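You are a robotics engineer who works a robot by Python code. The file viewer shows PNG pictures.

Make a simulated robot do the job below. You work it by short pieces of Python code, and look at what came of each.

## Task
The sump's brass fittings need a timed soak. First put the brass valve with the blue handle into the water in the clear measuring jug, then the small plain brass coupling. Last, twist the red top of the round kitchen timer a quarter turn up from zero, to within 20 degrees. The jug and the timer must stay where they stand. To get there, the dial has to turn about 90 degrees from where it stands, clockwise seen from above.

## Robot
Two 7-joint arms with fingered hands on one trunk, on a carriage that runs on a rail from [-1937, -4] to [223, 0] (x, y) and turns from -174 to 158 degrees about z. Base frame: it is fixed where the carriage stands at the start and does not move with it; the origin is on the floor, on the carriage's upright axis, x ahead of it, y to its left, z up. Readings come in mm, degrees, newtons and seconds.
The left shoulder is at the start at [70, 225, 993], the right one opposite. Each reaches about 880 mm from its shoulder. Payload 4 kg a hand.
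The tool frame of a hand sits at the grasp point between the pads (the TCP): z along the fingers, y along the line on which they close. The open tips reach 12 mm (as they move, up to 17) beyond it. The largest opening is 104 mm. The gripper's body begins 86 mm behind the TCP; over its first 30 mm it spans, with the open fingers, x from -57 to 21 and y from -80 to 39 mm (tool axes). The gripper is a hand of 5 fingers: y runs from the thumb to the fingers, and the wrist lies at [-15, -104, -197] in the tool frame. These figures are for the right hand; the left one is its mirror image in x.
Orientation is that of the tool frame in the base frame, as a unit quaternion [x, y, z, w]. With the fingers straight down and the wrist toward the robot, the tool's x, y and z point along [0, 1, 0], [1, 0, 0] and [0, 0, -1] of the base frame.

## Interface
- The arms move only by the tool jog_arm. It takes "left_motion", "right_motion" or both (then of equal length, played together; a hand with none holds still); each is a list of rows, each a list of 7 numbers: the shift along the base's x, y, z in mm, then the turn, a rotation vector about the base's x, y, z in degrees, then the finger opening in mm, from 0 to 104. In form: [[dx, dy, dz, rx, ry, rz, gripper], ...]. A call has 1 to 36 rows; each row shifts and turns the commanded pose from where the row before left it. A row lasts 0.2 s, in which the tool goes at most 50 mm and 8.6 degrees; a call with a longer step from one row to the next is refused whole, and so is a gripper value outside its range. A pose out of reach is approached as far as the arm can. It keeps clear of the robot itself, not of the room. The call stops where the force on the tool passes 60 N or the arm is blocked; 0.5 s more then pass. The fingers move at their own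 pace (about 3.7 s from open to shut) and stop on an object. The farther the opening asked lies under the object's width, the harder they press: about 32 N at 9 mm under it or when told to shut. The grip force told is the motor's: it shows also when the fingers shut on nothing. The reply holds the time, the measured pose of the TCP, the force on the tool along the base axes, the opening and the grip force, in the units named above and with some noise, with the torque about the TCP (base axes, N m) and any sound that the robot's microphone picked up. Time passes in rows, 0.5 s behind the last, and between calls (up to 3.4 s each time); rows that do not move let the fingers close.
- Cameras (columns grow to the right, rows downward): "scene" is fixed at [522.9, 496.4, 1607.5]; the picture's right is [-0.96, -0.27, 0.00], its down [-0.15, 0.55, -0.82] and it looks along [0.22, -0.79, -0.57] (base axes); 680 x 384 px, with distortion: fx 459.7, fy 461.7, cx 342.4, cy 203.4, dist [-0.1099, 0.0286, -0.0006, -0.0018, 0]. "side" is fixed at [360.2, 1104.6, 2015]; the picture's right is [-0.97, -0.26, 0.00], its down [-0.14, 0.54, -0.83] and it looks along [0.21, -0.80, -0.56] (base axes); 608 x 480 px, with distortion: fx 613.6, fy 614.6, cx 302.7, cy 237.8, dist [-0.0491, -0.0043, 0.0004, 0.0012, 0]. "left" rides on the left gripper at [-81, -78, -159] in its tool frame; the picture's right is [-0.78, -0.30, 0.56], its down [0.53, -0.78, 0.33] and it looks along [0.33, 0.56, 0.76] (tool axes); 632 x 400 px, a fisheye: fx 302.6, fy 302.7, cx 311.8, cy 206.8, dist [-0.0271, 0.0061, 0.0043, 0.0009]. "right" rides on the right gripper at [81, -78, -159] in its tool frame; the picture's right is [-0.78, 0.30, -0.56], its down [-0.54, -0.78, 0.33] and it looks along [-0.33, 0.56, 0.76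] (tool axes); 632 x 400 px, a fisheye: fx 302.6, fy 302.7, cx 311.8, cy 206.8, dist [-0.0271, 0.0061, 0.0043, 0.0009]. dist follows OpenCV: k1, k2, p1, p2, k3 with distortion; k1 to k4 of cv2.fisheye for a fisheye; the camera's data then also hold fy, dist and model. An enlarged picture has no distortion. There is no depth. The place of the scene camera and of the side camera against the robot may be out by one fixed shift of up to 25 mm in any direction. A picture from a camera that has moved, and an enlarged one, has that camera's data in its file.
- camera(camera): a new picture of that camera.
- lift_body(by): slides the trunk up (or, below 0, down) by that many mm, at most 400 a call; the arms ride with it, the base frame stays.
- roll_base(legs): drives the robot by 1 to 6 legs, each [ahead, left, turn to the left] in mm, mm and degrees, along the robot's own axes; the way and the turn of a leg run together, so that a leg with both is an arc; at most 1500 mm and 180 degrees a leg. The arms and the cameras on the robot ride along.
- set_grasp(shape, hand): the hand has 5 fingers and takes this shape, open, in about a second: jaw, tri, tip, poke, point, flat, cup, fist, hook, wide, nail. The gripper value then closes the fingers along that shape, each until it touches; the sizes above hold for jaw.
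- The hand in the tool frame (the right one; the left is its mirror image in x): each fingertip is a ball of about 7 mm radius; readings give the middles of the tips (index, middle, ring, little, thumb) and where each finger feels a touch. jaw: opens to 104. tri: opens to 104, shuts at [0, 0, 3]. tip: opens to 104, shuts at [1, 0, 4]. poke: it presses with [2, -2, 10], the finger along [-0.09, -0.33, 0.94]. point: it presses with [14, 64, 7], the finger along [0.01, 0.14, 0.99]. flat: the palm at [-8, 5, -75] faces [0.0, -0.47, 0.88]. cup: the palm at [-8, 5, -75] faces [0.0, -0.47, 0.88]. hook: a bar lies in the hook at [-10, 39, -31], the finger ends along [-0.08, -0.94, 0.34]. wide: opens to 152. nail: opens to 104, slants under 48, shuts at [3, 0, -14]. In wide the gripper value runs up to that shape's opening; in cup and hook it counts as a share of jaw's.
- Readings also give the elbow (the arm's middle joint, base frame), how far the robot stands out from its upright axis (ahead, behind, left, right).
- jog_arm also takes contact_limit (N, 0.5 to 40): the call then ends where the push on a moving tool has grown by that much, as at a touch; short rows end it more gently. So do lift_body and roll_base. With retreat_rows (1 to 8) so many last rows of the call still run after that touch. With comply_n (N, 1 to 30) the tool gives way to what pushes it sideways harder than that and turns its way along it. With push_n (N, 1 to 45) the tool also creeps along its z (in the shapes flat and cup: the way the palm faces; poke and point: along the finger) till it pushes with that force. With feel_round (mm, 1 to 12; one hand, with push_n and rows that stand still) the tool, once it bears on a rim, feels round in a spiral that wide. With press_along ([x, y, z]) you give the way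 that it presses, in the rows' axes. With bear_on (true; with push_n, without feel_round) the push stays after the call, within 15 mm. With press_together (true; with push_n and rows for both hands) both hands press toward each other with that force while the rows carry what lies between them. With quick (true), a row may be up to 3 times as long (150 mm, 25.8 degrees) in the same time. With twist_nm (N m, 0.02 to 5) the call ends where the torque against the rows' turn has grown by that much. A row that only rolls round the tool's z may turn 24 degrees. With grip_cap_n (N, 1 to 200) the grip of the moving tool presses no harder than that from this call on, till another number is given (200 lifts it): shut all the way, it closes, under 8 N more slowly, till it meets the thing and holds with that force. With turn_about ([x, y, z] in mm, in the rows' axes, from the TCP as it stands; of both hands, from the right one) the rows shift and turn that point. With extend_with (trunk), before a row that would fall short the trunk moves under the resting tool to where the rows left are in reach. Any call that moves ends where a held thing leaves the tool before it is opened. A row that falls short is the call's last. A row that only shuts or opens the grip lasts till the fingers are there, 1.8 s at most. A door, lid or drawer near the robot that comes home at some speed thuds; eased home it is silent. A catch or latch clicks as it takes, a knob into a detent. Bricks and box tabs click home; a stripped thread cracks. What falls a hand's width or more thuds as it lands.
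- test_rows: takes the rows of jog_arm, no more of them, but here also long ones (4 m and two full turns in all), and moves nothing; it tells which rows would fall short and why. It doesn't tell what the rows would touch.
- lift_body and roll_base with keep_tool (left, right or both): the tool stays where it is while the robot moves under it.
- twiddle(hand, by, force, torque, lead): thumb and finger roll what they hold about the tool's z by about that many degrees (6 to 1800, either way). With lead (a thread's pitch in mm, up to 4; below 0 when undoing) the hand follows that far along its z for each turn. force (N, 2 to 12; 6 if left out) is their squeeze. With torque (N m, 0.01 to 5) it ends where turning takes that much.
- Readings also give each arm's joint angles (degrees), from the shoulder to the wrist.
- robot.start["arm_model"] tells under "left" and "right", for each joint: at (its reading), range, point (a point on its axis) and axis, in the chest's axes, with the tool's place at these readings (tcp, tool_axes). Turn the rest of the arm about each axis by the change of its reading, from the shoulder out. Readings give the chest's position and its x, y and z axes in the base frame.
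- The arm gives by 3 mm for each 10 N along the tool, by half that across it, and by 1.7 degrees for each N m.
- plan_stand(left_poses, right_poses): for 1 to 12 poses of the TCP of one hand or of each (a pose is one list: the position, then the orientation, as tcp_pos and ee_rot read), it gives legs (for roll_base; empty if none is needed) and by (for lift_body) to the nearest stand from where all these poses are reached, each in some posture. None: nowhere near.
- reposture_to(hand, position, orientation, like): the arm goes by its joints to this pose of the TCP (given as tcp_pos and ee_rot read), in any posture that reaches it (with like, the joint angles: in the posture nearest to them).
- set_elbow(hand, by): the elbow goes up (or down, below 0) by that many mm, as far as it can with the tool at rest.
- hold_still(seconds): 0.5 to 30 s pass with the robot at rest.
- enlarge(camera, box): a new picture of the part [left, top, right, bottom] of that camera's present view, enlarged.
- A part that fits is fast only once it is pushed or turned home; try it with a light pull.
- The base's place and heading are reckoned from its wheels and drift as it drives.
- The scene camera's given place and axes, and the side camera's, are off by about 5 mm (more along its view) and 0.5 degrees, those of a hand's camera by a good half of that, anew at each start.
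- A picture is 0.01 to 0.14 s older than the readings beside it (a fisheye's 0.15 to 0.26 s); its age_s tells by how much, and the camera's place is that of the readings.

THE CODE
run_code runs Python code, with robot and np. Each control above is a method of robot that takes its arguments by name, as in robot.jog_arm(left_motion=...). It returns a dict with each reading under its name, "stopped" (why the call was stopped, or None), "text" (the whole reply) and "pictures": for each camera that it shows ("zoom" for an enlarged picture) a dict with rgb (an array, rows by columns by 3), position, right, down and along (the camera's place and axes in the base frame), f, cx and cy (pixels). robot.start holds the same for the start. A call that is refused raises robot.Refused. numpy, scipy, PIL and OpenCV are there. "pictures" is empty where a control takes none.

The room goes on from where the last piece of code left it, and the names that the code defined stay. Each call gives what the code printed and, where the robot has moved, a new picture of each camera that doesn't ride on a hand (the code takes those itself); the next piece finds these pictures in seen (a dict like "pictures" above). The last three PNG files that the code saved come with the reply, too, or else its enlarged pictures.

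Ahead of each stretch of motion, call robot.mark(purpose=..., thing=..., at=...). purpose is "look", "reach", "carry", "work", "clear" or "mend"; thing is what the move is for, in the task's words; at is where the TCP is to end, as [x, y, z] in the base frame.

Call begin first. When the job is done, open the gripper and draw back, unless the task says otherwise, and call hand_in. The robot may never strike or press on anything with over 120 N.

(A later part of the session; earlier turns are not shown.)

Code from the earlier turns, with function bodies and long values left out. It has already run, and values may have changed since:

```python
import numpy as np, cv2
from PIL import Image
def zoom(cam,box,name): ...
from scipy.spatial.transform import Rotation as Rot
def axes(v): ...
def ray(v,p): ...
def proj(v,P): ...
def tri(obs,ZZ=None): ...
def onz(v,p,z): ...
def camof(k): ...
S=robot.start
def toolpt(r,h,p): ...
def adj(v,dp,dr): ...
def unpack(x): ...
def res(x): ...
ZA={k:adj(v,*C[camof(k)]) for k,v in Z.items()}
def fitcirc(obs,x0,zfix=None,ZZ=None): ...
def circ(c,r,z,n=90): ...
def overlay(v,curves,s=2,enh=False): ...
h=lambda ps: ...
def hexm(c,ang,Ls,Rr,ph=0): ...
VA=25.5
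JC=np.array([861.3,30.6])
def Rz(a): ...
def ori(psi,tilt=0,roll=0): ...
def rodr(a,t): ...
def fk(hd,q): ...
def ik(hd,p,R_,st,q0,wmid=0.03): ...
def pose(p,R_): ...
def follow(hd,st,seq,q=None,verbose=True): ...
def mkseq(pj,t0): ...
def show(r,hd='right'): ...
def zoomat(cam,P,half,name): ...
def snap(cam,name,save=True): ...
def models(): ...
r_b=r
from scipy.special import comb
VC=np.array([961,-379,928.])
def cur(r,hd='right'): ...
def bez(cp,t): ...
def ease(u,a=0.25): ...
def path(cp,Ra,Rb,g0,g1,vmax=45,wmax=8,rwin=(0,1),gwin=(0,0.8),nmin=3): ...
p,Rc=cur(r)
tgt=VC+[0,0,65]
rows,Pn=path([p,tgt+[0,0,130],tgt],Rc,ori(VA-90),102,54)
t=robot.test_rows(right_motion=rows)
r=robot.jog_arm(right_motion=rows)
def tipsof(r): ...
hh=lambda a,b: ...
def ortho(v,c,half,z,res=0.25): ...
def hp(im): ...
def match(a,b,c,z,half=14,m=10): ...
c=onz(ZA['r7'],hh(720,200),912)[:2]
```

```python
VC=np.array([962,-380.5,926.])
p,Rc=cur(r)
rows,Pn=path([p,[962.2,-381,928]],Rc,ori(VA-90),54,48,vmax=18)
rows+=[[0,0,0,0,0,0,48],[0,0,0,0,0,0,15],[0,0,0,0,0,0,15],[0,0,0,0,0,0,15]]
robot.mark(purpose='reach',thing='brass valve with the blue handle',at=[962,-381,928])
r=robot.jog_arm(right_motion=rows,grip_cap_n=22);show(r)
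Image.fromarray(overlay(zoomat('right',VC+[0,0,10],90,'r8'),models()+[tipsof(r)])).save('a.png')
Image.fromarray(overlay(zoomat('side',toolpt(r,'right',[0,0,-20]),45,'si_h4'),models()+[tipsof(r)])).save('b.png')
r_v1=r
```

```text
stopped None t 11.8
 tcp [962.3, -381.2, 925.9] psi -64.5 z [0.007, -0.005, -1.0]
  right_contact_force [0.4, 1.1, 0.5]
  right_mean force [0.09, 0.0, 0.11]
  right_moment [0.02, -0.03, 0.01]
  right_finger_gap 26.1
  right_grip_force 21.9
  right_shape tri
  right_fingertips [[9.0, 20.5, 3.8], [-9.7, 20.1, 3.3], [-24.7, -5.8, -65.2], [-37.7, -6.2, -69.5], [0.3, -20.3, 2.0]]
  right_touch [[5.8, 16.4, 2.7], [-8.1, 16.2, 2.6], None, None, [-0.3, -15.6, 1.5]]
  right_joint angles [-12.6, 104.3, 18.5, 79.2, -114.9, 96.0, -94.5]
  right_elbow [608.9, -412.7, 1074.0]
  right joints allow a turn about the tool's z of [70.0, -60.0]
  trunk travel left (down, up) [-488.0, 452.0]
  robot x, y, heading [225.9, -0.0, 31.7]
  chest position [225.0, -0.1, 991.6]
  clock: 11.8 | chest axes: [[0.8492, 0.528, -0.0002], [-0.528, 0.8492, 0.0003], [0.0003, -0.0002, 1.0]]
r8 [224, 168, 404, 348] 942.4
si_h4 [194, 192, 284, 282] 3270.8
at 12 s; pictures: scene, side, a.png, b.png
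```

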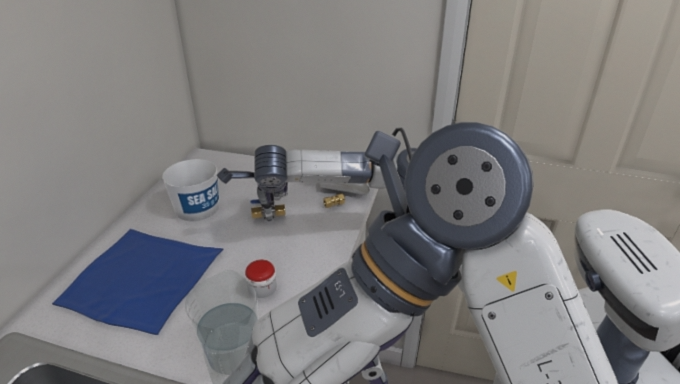

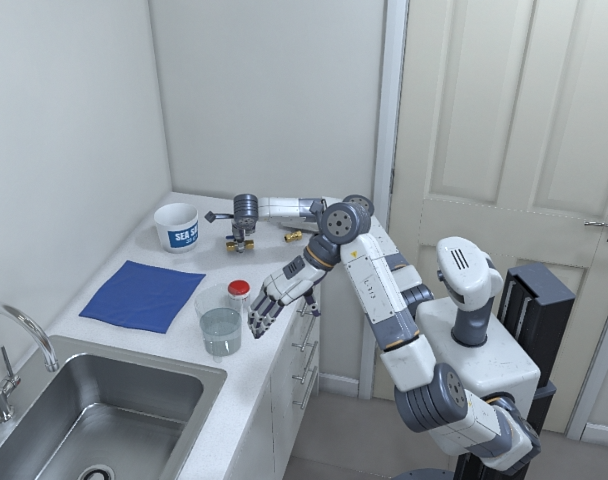

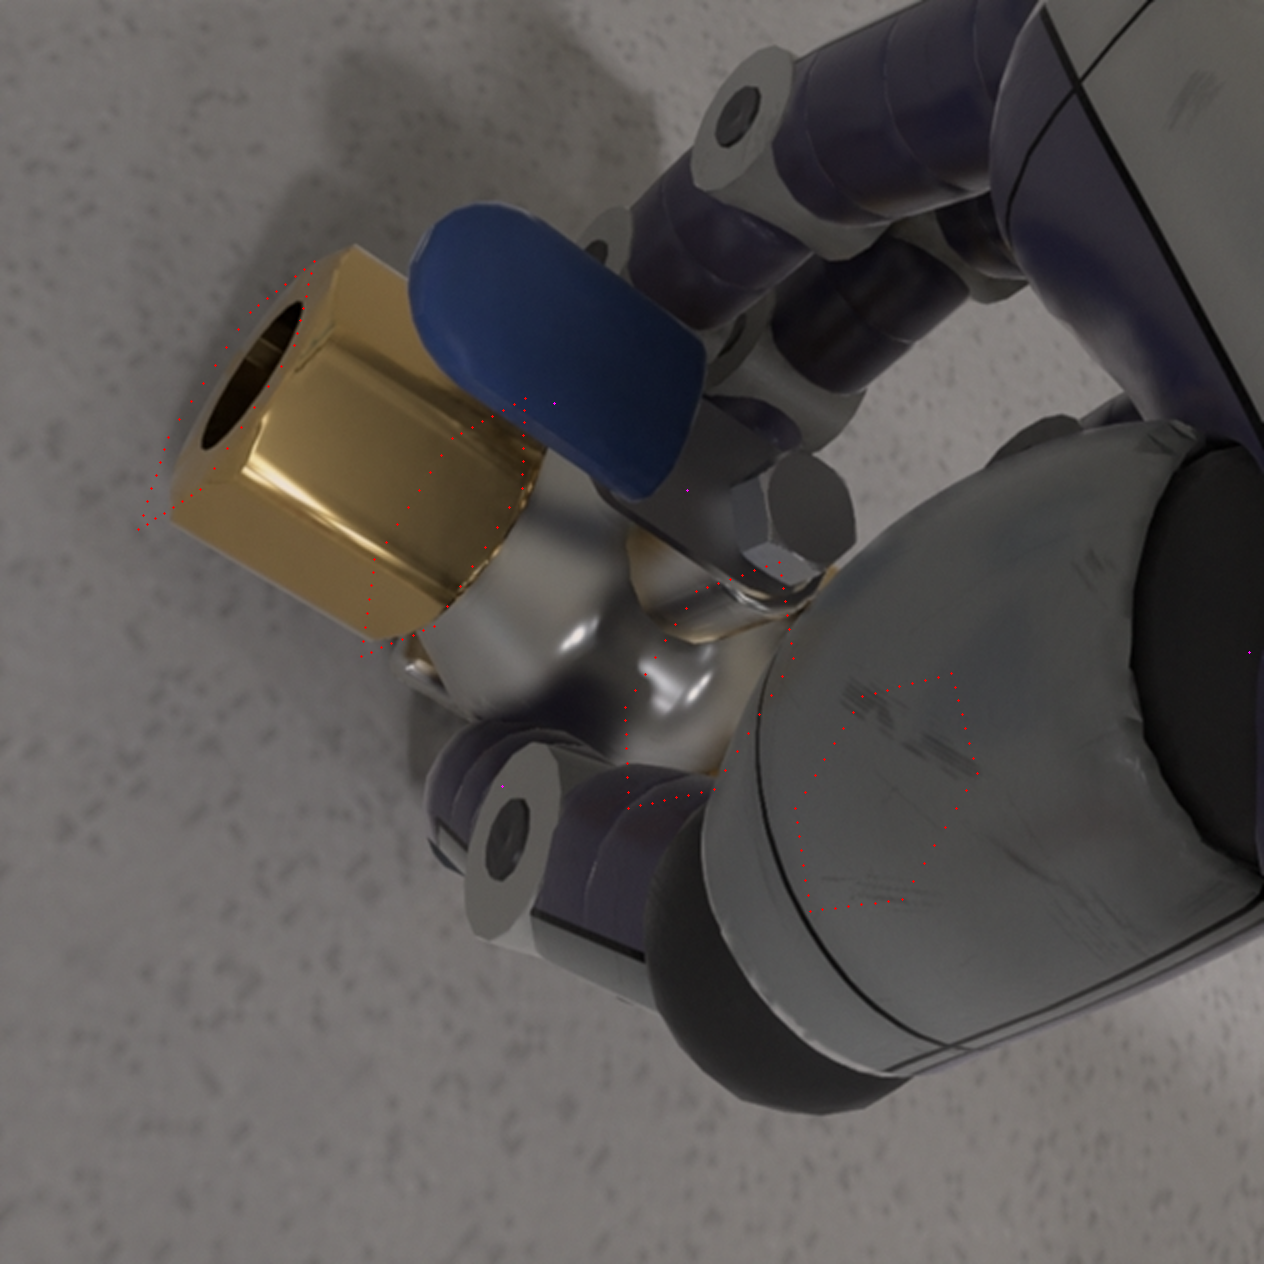

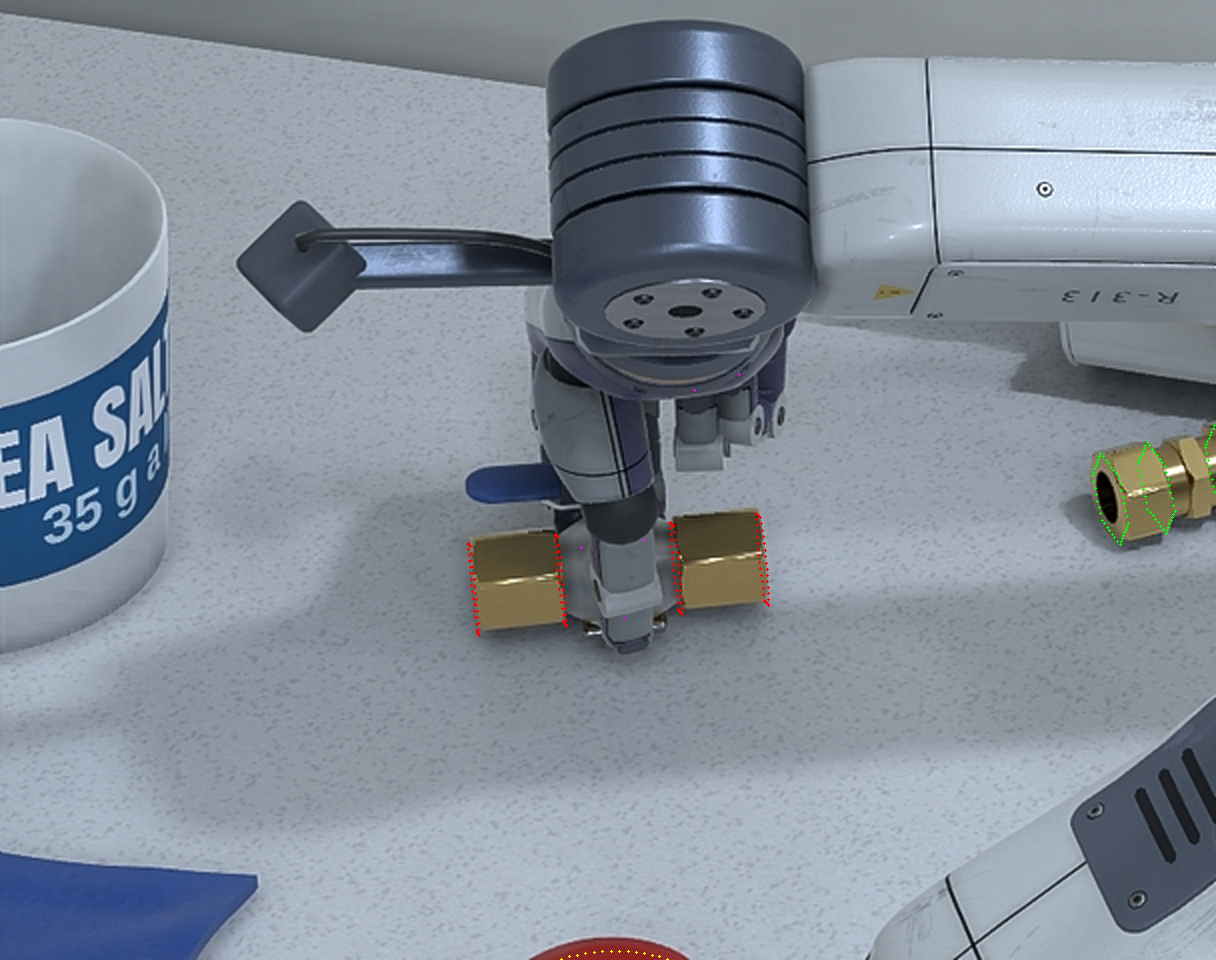

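```python
def totool(v,r,hd='right'):
    p,Rr=cur(r,hd);w=dict(v);w['position']=Rr.inv().apply(np.array(v['position'])-p)
    for a in('right','down','along'): w[a]=Rr.inv().apply(v[a])
    return w
HT={}
HT['A']=totool(zoomat('scene',toolpt(r,'right',[-15,0,-45]),32,'sc_h4'),r)
HT['B']=totool(zoomat('side',toolpt(r,'right',[-15,0,-45]),32,'si_h4b'),r)
HT['own']=totool(snap('right','R3',0),r)
Image.fromarray(overlay(HT['A'],[np.array(r['right_fingertips'])])).save('a.png')
Image.fromarray(overlay(HT['own'],[np.array(r['right_fingertips'])])).save('b.png')
p,Rc=cur(r)
PJ=-12
rows,Pn=path([p,p+[0,0,200],[890,-170,1165],[*JC,1102]],Rc,ori(PJ),15,15,vmax=40,rwin=(0.15,0.95))
print(Pn.round());t=robot.test_rows(right_motion=rows);print(len(rows),t['text'])
```

```text
sc_h4 [241, 158, 305, 222] 2761.1
si_h4b [211, 198, 275, 262] 4605.6
[[ 962. -381.  926.]
 [ 962. -381.  930.]
 [ 962. -381.  942.]
 [ 961. -379.  962.]
 [ 960. -373.  989.]
 [ 955. -360. 1022.]
 [ 949. -340. 1053.]
 [ 941. -313. 1079.]
 [ 932. -282. 1099.]
 [ 922. -248. 1113.]
 [ 912. -213. 1123.]
 [ 903. -176. 1128.]
 [ 894. -139. 1130.]
 [ 886. -102. 1128.]
 [ 878.  -65. 1124.]
 [ 871.  -31. 1118.]
 [ 867.   -4. 1112.]
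 [ 864.   15. 1107.]
 [ 862.   27. 1103.]
 [ 861.   31. 1102.]]
19 every row is in reach
right fingertips at the last pose, as now bent (base frame): [[883.0, 35.0, 1099.0], [878.0, 17.0, 1100.0], [849.0, 7.0, 1168.0], [847.0, -5.0, 1173.0], [841.0, 35.0, 1101.0]]
at 12 s; pictures: scene, side, a.png, b.png
```

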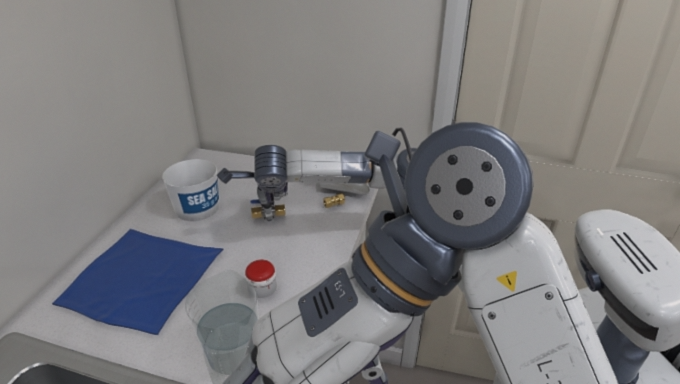

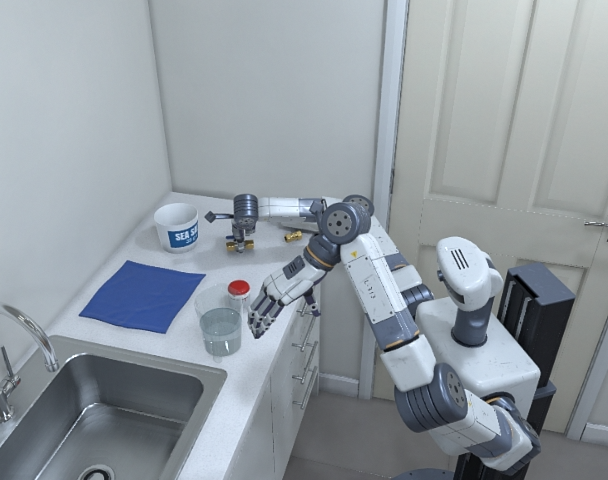

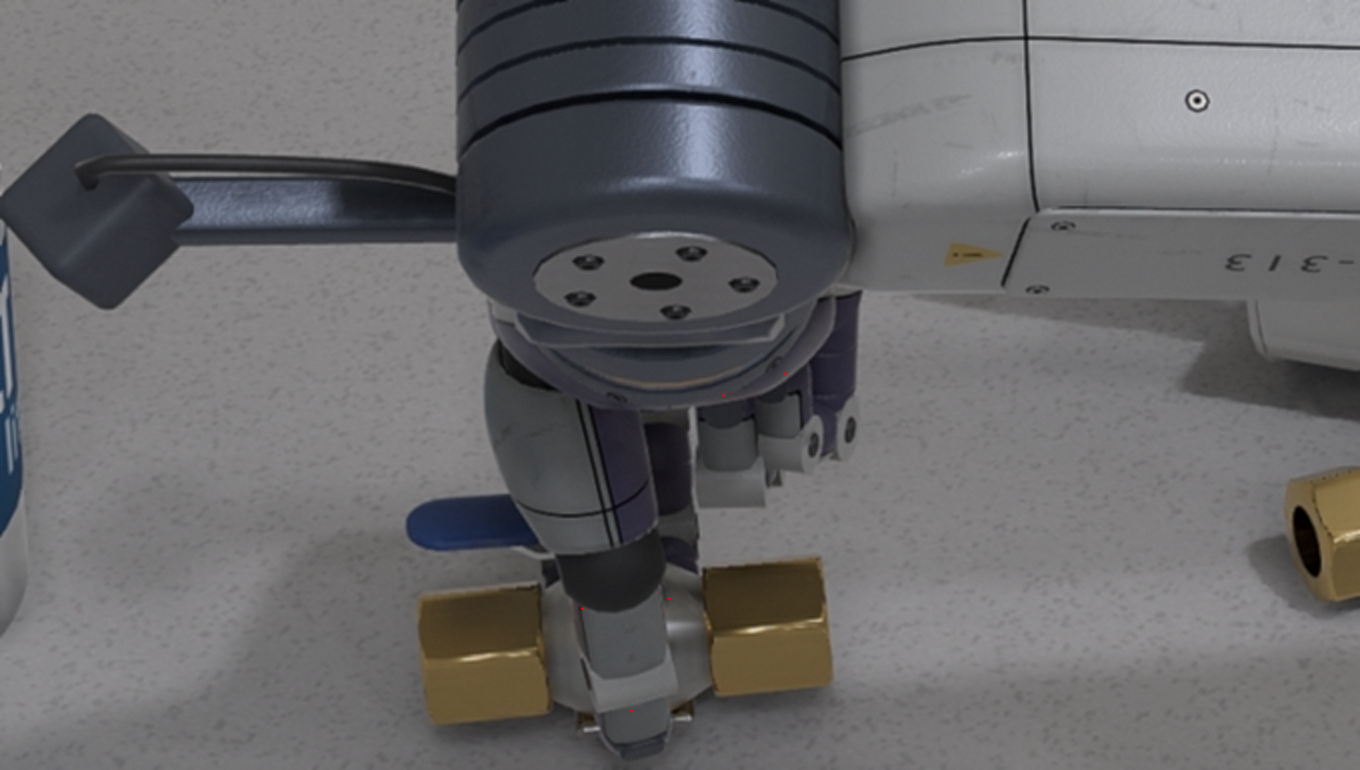

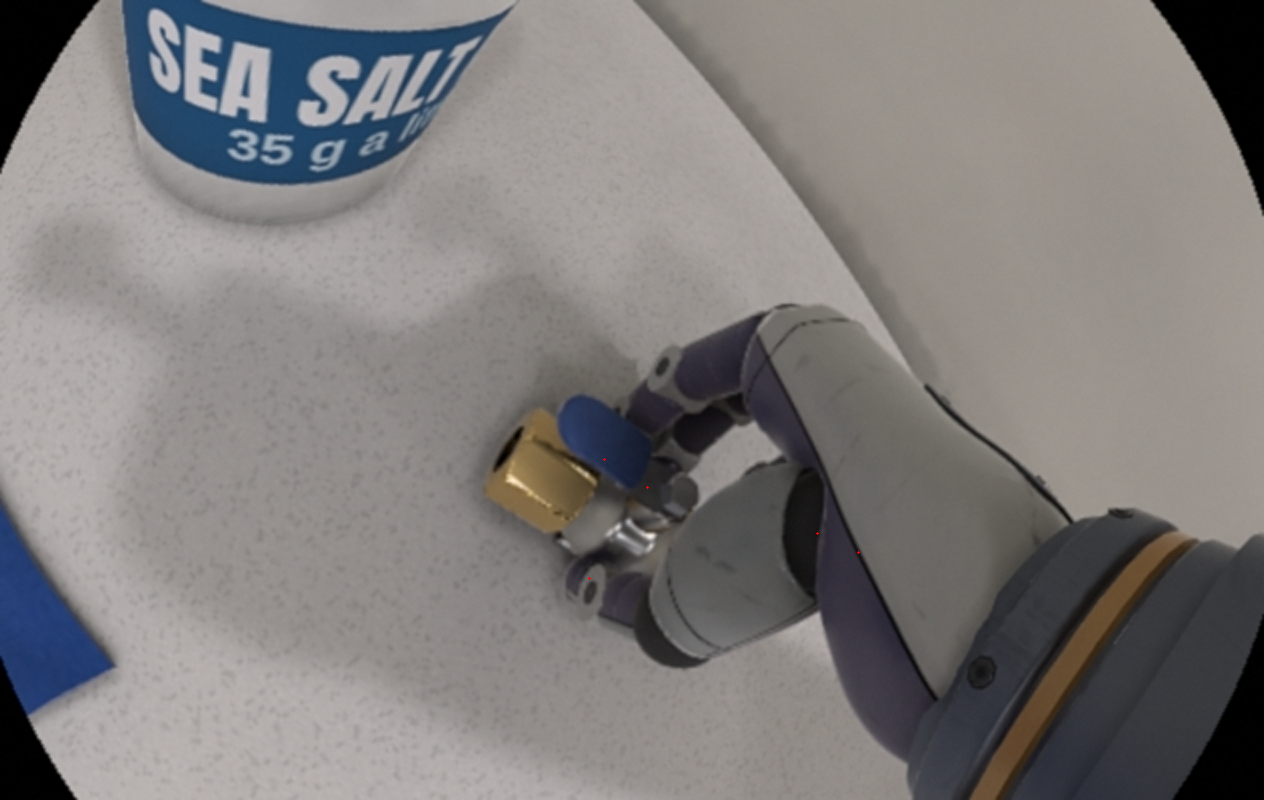

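```python
robot.mark(purpose='carry',thing='brass valve with the blue handle',at=[861,31,1000])
r=robot.jog_arm(right_motion=rows);show(r);r_j0=r
Image.fromarray(overlay(zoomat('right',[*JC,1070],125,'r9'),models()[2:]+[tipsof(r)])).save('a.png')
HT['C']=totool(zoomat('side',toolpt(r,'right',[-10,0,-30]),50,'si_h5'),r)
Image.fromarray(overlay(ZA['si_h5'],models()[2:]+[tipsof(r)])).save('b.png')
HT['D']=totool(zoomat('scene',toolpt(r,'right',[-10,0,-30]),60,'sc_h5'),r)
Image.fromarray(overlay(ZA['sc_h5'],models()[2:]+[tipsof(r)])).save('c.png')
```

```text
stopped None t 16.7
 tcp [861.2, 30.7, 1102.6] psi -11.9 z [-0.002, -0.001, -1.0]
  right_contact_force [0.1, 0.2, -3.3]
  right_moment [0.02, -0.04, -0.03]
  right_finger_gap 25.4
  right_grip_force 22.2
  right_shape tri
  right_fingertips [[9.3, 19.9, 4.4], [-10.5, 20.1, 3.0], [-25.0, -3.9, -64.7], [-36.7, -4.1, -71.1], [-0.7, -20.4, 2.6]]
  right_touch [[7.0, 16.6, 2.8], [-7.7, 16.1, 3.5], None, None, [-0.7, -14.8, 2.1]]
  right_joint angles [-26.9, 142.4, 49.8, 87.1, -81.0, 91.1, -104.0]
  right_elbow [622.3, -248.2, 1235.9]
  right joints allow a turn about the tool's z of [30.0, -60.0]
  trunk travel left (down, up) [-488.0, 452.0]
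  robot x, y, heading [225.9, -0.0, 31.7]
  chest position [224.9, 0.0, 992.0]
  clock: 16.7 | chest axes: [[0.8492, 0.528, -0.0003], [-0.528, 0.8492, 0.0001], [0.0003, 0.0, 1.0]]
r9 [158, 143, 408, 393] 599.1
si_h5 [167, 219, 267, 319] 2938.8
sc_h5 [157, 190, 277, 310] 1448.8
at 17 s; pictures: scene, side, a.png, b.png, c.png
```

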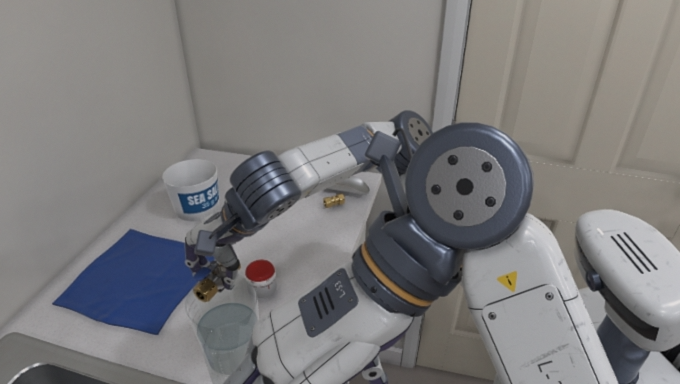

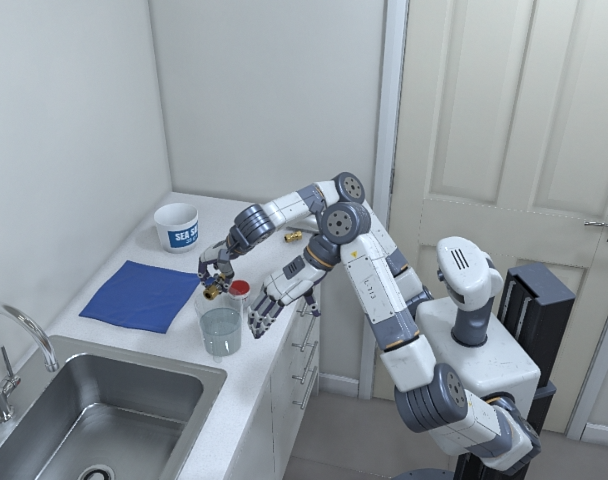

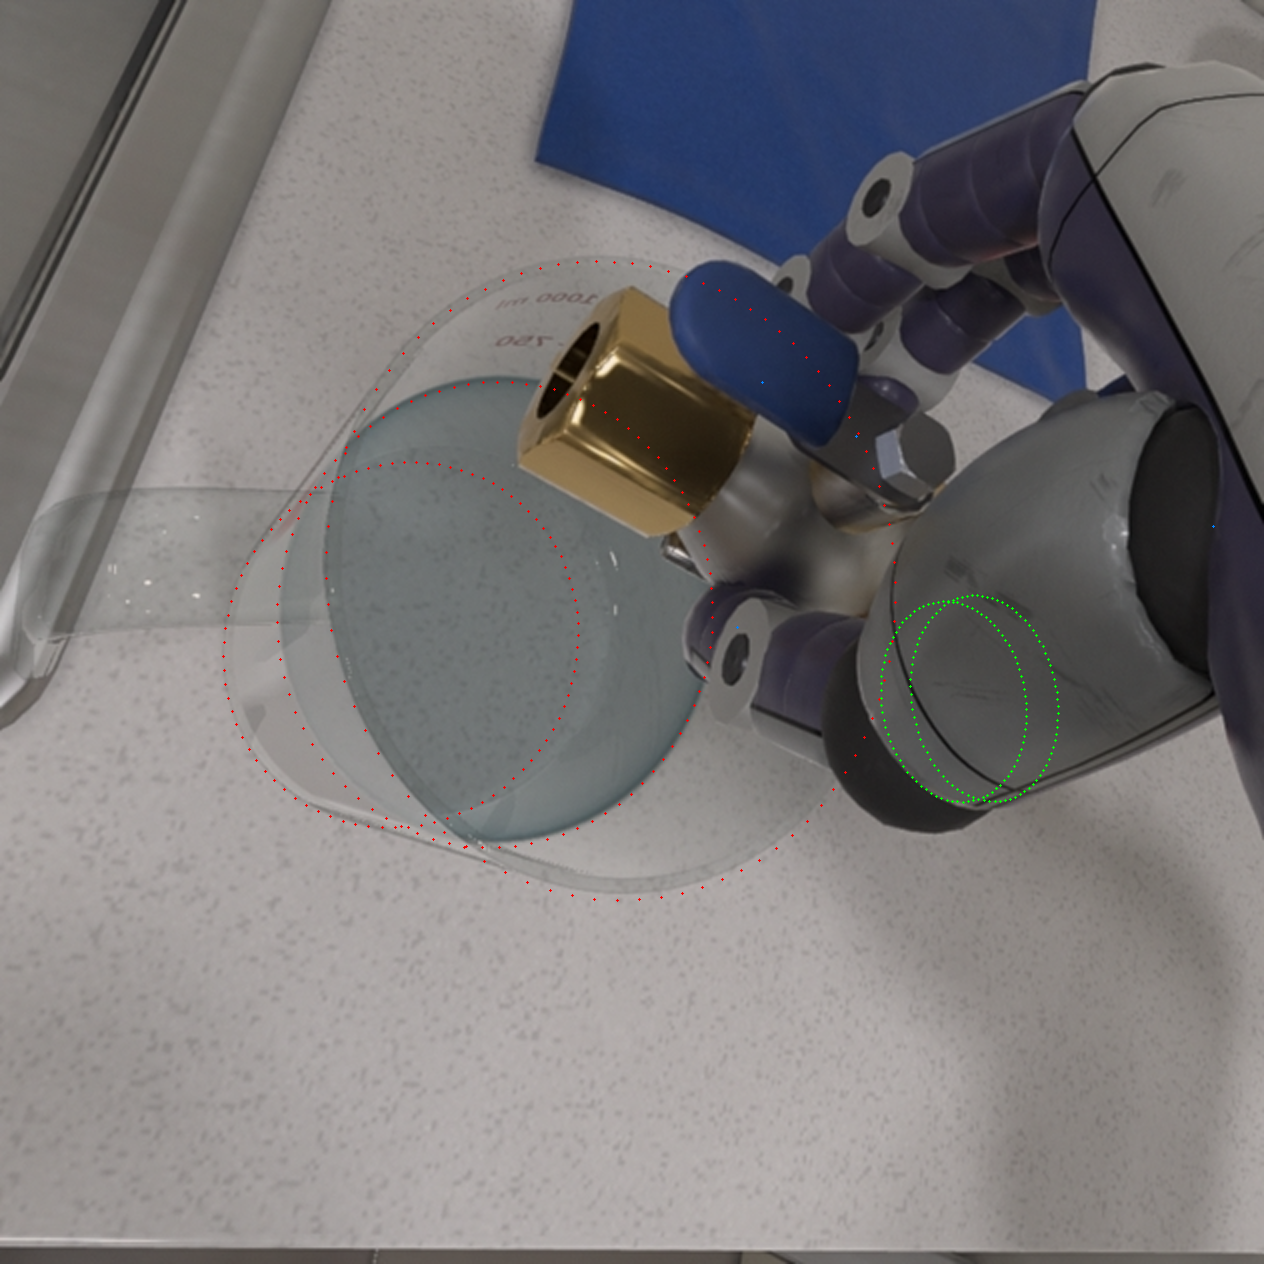

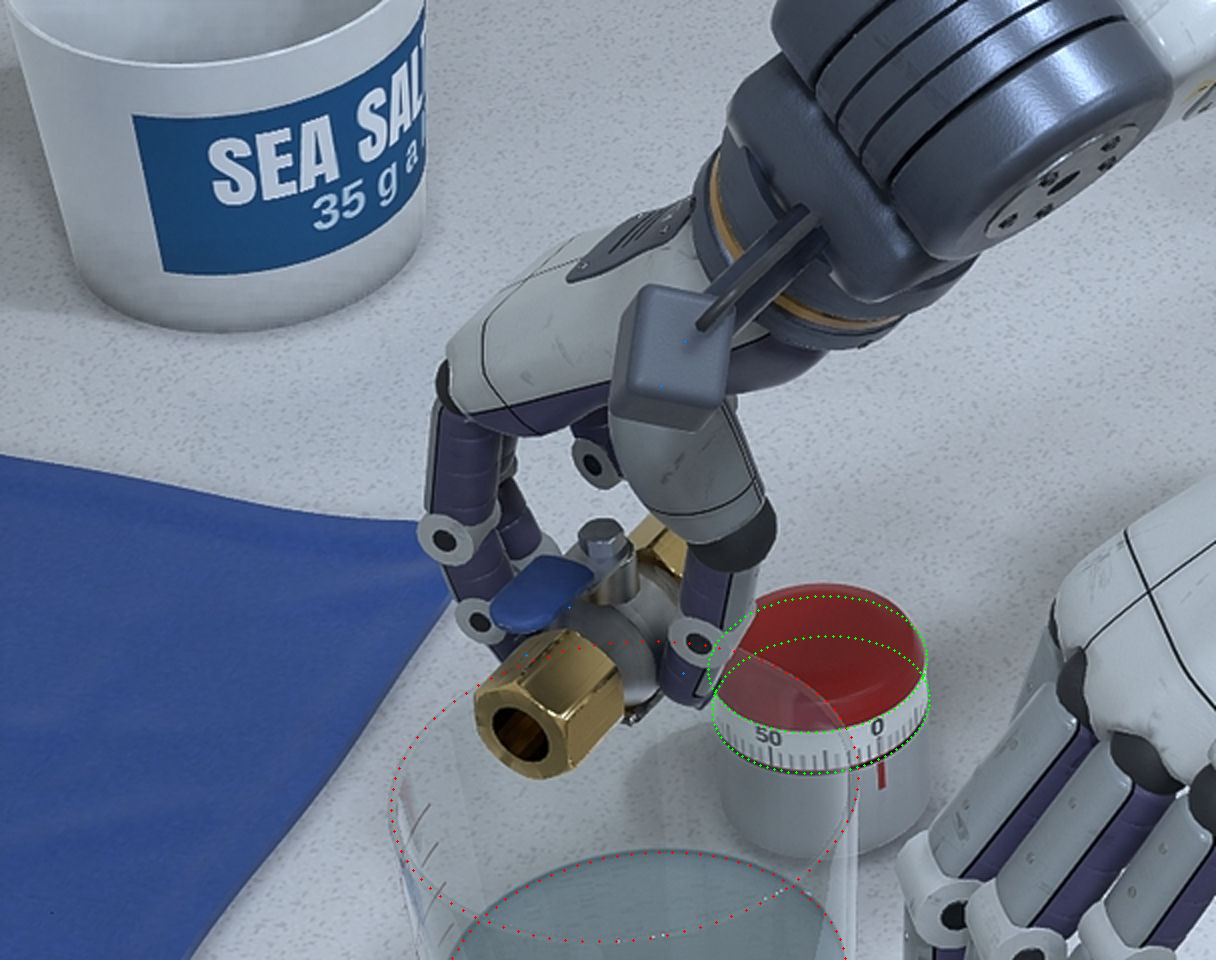

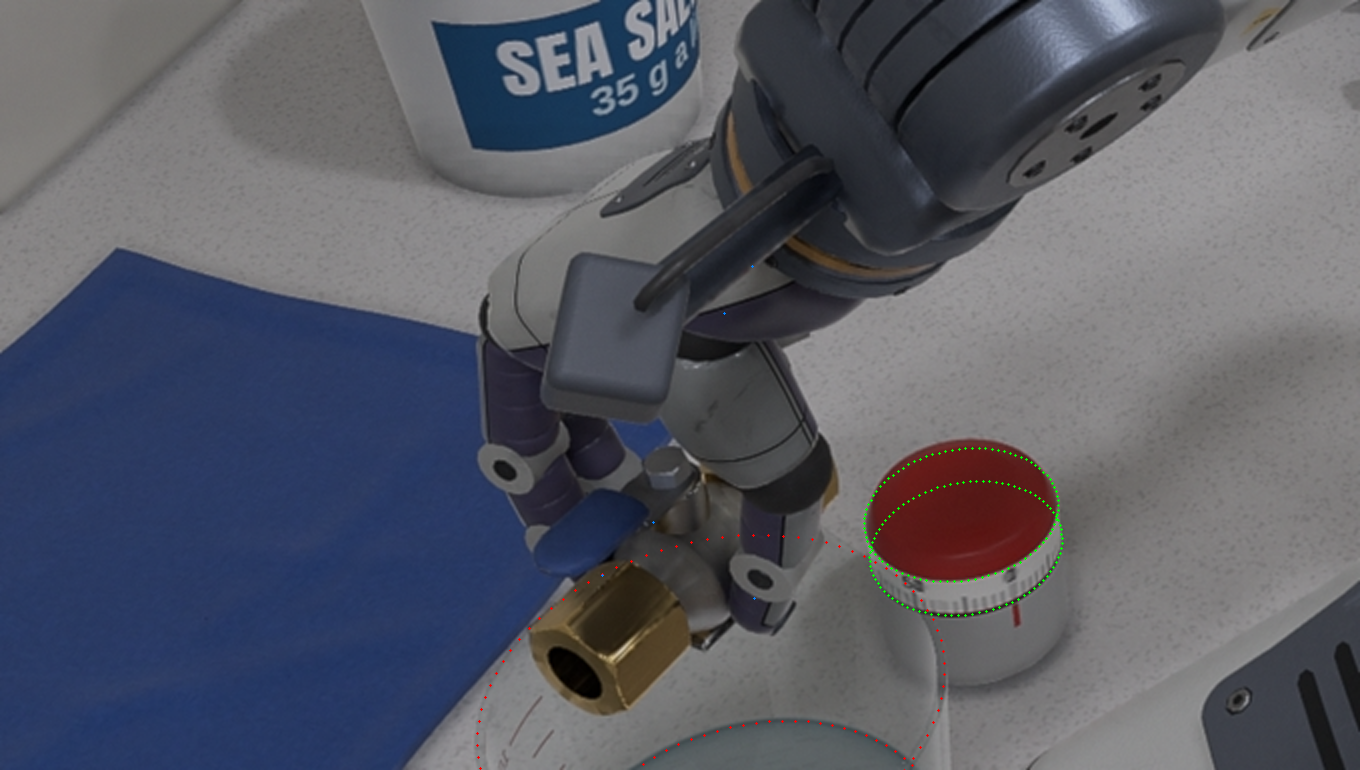

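```python
snap('left','L3')
HT['E']=totool(zoomat('left',[*JC,1080],60,'l5'),r)
Image.fromarray(overlay(ZA['l5'],models()[2:]+[tipsof(r)])).save('a.png')
HT['own9']=totool(ZA['r9'],r)
print('idxPIP',tri({'own9':hh(877,198),'C':hh(443,540),'D':hh(505,469)},HT))
print('thumbIP',tri({'own9':hh(736,659),'C':hh(698,643),'D':hh(759,579)},HT))
print('hole',tri({'own9':hh(569,370),'C':hh(521,735),'D':hh(576,674)},HT))
print('nut',tri({'own9':hh(925,448),'C':hh(603,531),'D':hh(667,459)},HT))
print('thumbMCP',tri({'own9':hh(928,720),'C':hh(732,528),'D':hh(788,470),'A':hh(610,557)},HT))
RIM2=fitcirc({'r9':[hh(*p) for p in[(420,328),(500,276),(600,255),(324,560),(345,680),(410,797),(540,880),(620,893),(720,876),(800,825)]],
'r6':[hh(*p) for p in[(720,94),(900,128),(1090,258),(1210,480),(341,490),(400,690),(560,855),(750,930),(520,152),(420,245)]],
'si2':h([(283,350),(320,275),(728,310)]),'r2':h([(262,240),(390,156),(560,205),(735,335)])},[861,30,1057,59]);print('rim',RIM2)
print(fitcirc({'r9':[hh(*p) for p in[(426,335),(503,285),(600,264),(333,560),(352,676),(416,790),(543,865),(620,877),(716,862),(793,814)]]},[861,30,1057,59],zfix=RIM2[0][2]))
v=zoomat('scene',toolpt(r,'left',[20,30,-50]),70,'sc_lh');Image.fromarray(overlay(zoomat('side',toolpt(r,'left',[20,20,-50]),50,'si_lh'),[np.array([toolpt(r,'left',p) for p in r['left_fingertips']])])).save('b.png')
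```

```text
l5 [520, 40, 632, 160] 323.3
idxPIP (array([ 19.33,  33.7 , -34.22]), array([0.54, 0.15, 0.52]))
thumbIP (array([  7.15, -31.28, -16.  ]), array([0.28, 0.3 , 0.32]))
hole (array([41.31, -0.39, -0.6 ]), array([0.8 , 0.33, 0.6 ]))
nut (array([ -1.45,   1.11, -33.99]), array([1.11, 0.55, 0.57]))
thumbMCP (array([  0.67, -39.69, -50.62]), array([1.23, 0.17, 1.42, 0.57]))
rim (array([ 861.76,   30.81, 1054.86,   59.58]), np.float64(0.5974536209089324))
(array([ 862.44,   31.15, 1057.  ,   57.55]), np.float64(0.3598640311532139))
sc_lh [194, 295, 334, 384] 1895.7
si_lh [224, 249, 324, 349] 2941.3
at 17 s; pictures: L3.png, a.png, b.png
```

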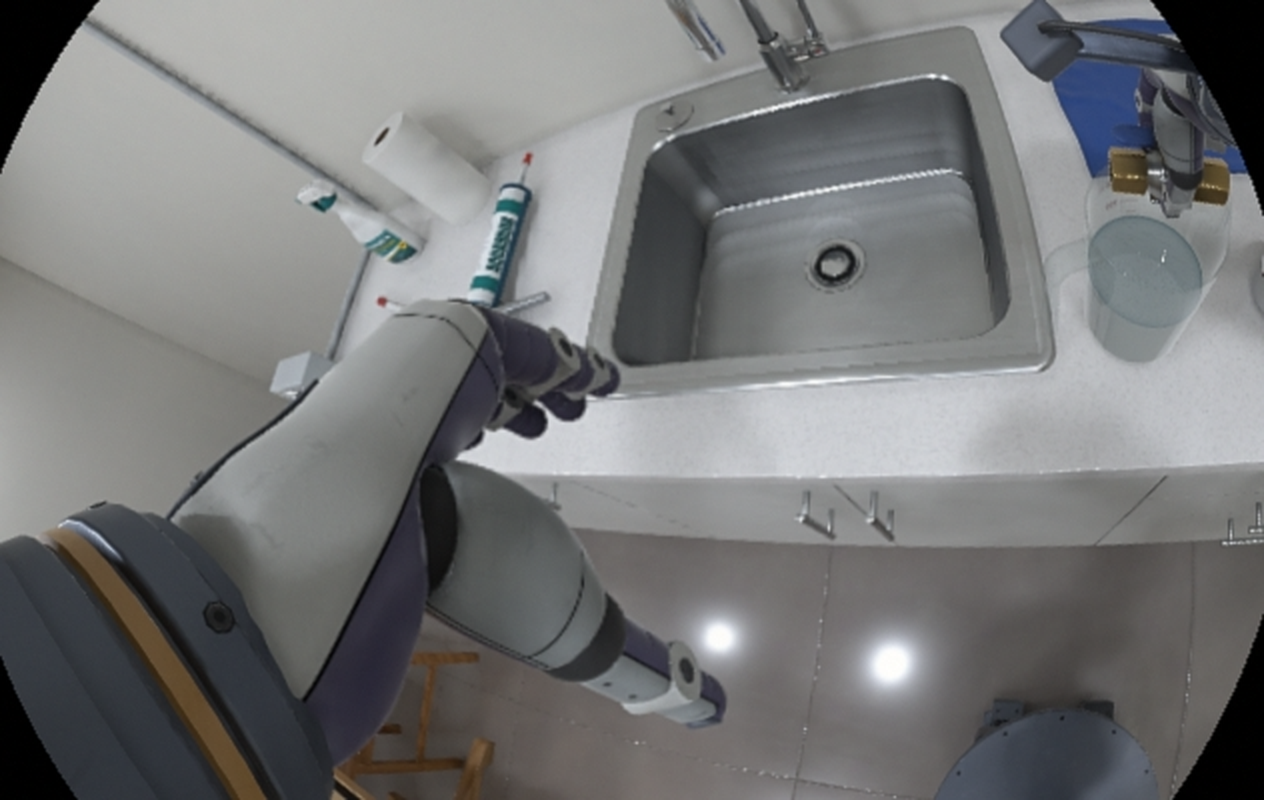

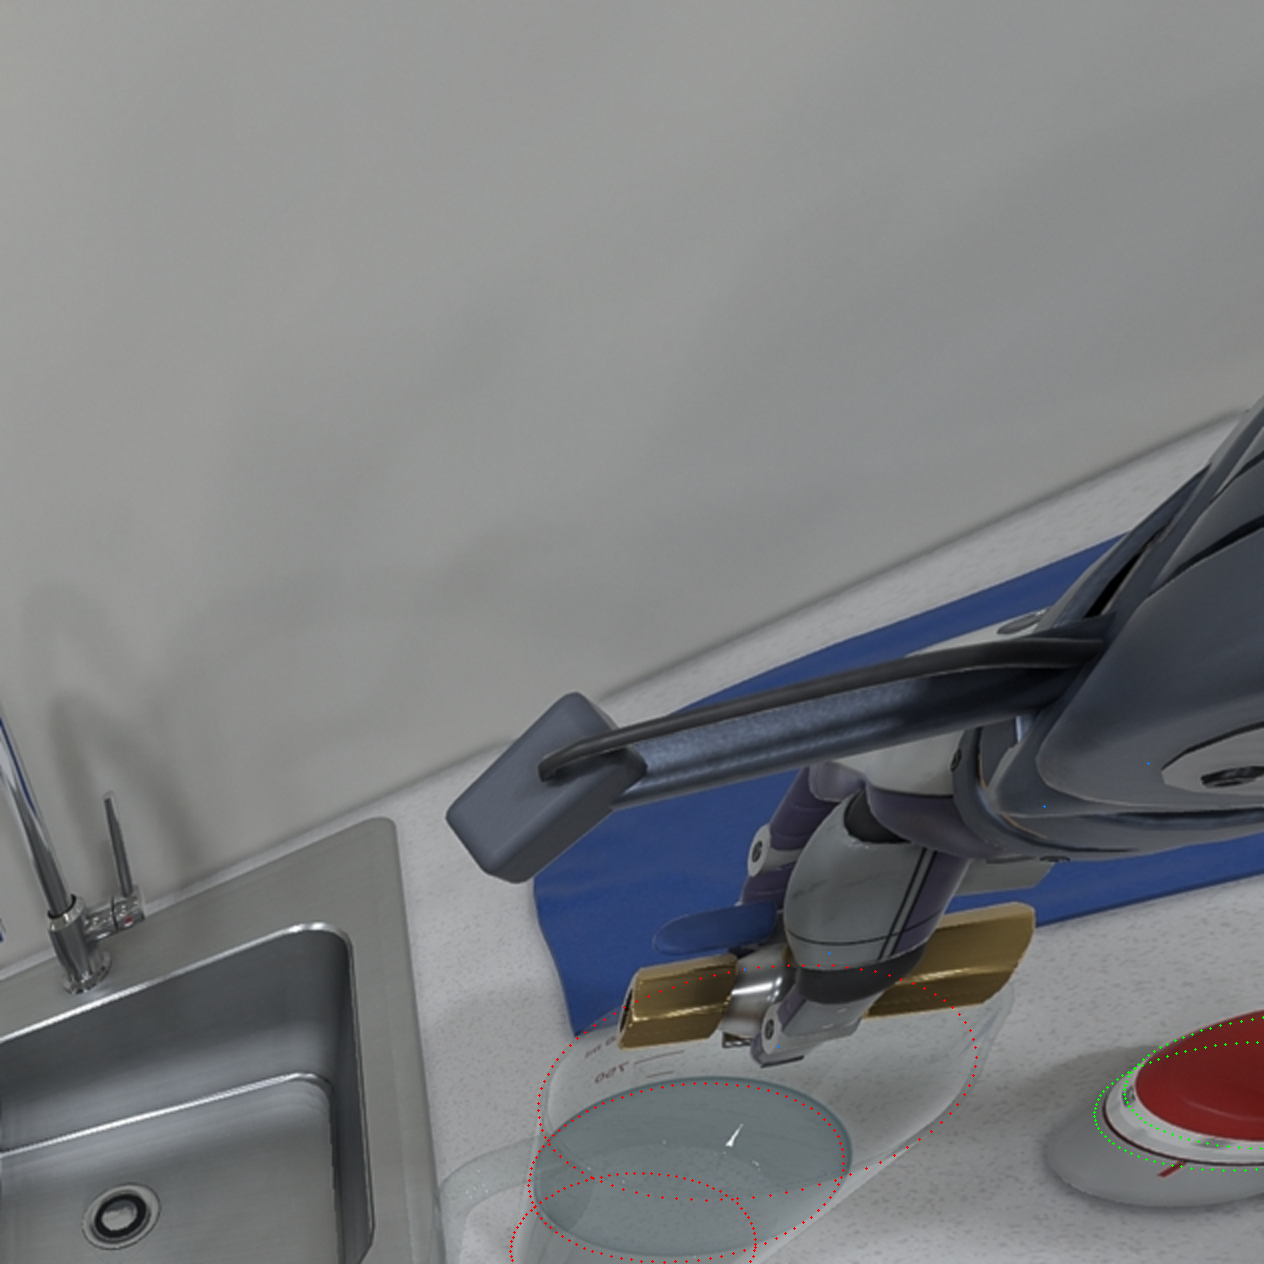

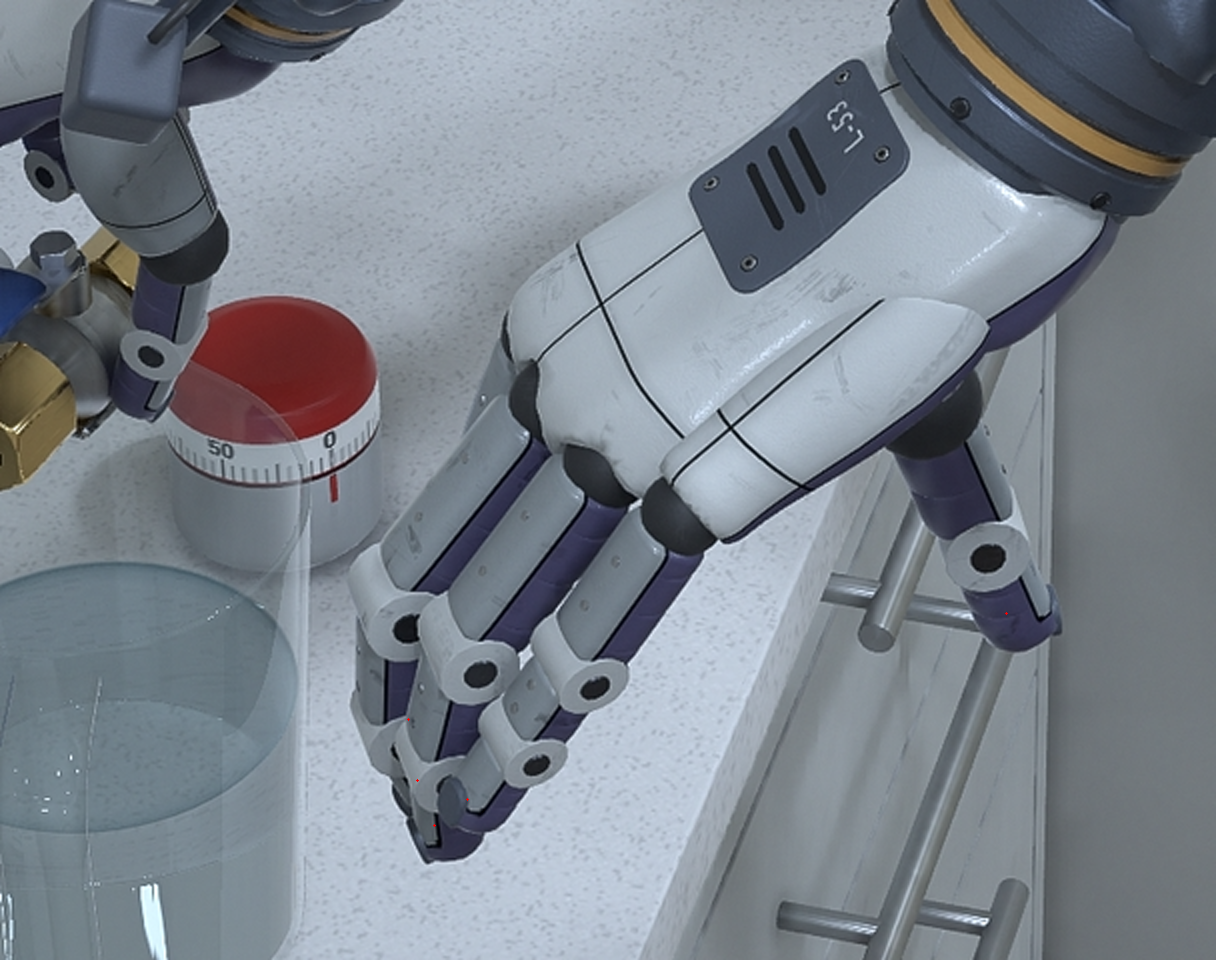

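```python
def onx(v,p,x):
    o,d=ray(v,p);return o+d*(x-o[0])/d[0]
HT['LH']=totool(ZA['si_lh'],r,'left');HT['LH0']=totool(ZA['hand_si'],S,'left');HT['LH1']=totool(ZA['hand_sc'],S,'left');HT['O']=totool(ZA['si_h2'],r_b)
print('L little PIP',tri({'LH':hh(595,688),'LH0':(161,346),'LH1':(203,289)},HT),onx(HT['LH'],hh(595,688),53))
print('L little MCP',tri({'LH':hh(683,515),'LH0':(214,276),'LH1':(249,239)},HT),onx(HT['LH'],hh(683,515),47))
print('L ring PIP',onx(HT['LH'],hh(481,674),37),'MCP',onx(HT['LH'],hh(603,468),29))
print('L mid PIP',onx(HT['LH'],hh(408,628),18),'MCP',onx(HT['LH'],hh(553,398),9))
for x in(-49,-50,-51,-52,-53,-54):print(onx(HT['A'],hh(850,430),x))
def ony(v,p,y):
    o,d=ray(v,p);return o+d*(y-o[1])/d[1]
for y in(15,20,25,30,35):print('litPIP',ony(HT['A'],hh(850,430),y))
print('open idx PIP',onx(HT['O'],hh(477,660),19),'mid PIP',onx(HT['O'],hh(388,621),0),'thumb MCP',onx(HT['O'],hh(792,540),2),'ring DIP',onx(HT['O'],hh(605,582),-18))
print('now ring DIP',onx(HT['C'],hh(593,464),-18),'mid DIP',onx(HT['own9'],hh(874,337),-1.5),'idx DIP',onx(HT['C'],hh(481,622),17.5),'mid PIP',onx(HT['own9'],hh(935,268),-0.5))
```

```text
L little PIP (array([ 57.71,  36.31, -52.62]), array([0.44, 0.62, 0.22])) [ 53.    35.15 -48.87]
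L little MCP (array([ 54.3 ,  19.03, -84.71]), array([0.9, 0.5, 0.4])) [ 47.    16.82 -79.4 ]
L ring PIP [ 37.    52.2  -42.92] MCP [ 29.    26.65 -78.13]
L mid PIP [ 18.    61.28 -40.15] MCP [  9.    30.67 -79.53]
[-49.   -34.03 -72.67]
[-50.    -8.87 -55.66]
[-51.    16.29 -38.66]
[-52.    41.45 -21.65]
[-53.    66.61  -4.65]
[-54.    91.77  12.36]
litPIP [-50.95  15.   -39.53]
litPIP [-51.15  20.   -36.15]
litPIP [-51.35  25.   -32.77]
litPIP [-51.54  30.   -29.39]
litPIP [-51.74  35.   -26.01]
open idx PIP [ 19.    44.08 -36.38] mid PIP [  0.    62.49 -40.6 ] thumb MCP [  2.   -43.4  -49.07] ring DIP [-18.     1.34 -33.76]
now ring DIP [-18.    13.89 -39.2 ] mid DIP [-1.5  31.59 -8.62] idx DIP [17.5  26.39 -9.59] mid PIP [ -0.5   39.74 -23.01]
at 17 s; pictures: none, as the robot has not moved
```

```python
print('ringDIP',tri({'A':hh(697,476),'C':hh(593,464)},HT))
HT['F']=totool(zoomat('side',toolpt(r,'right',[-15,25,-35]),22,'si_h6'),r)
HT['G']=totool(zoomat('right',toolpt(r,'right',[-15,35,-35]),45,'r10'),r)
def disc(c,rad,n=40):
    t=np.linspace(0,2*np.pi,n);return np.c_[np.full(n,c[0]),c[1]+rad*np.cos(t),c[2]+rad*np.sin(t)]
cv=[disc([19.3,33.7,-34.2],8.5),disc([-0.5,45,-33],8.5),disc([-19,35,-35],8.5)]
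Image.fromarray(overlay(HT['F'],cv,enh=True)).save('a.png');Image.fromarray(overlay(HT['G'],cv,enh=True)).save('b.png')
```

```text
ringDIP (array([-18.94,  13.81, -35.37]), array([2.74, 2.74]))
si_h6 [188, 242, 232, 286] 6690.3
r10 [327, 167, 417, 257] 1992.4
at 17 s; pictures: a.png, b.png
```

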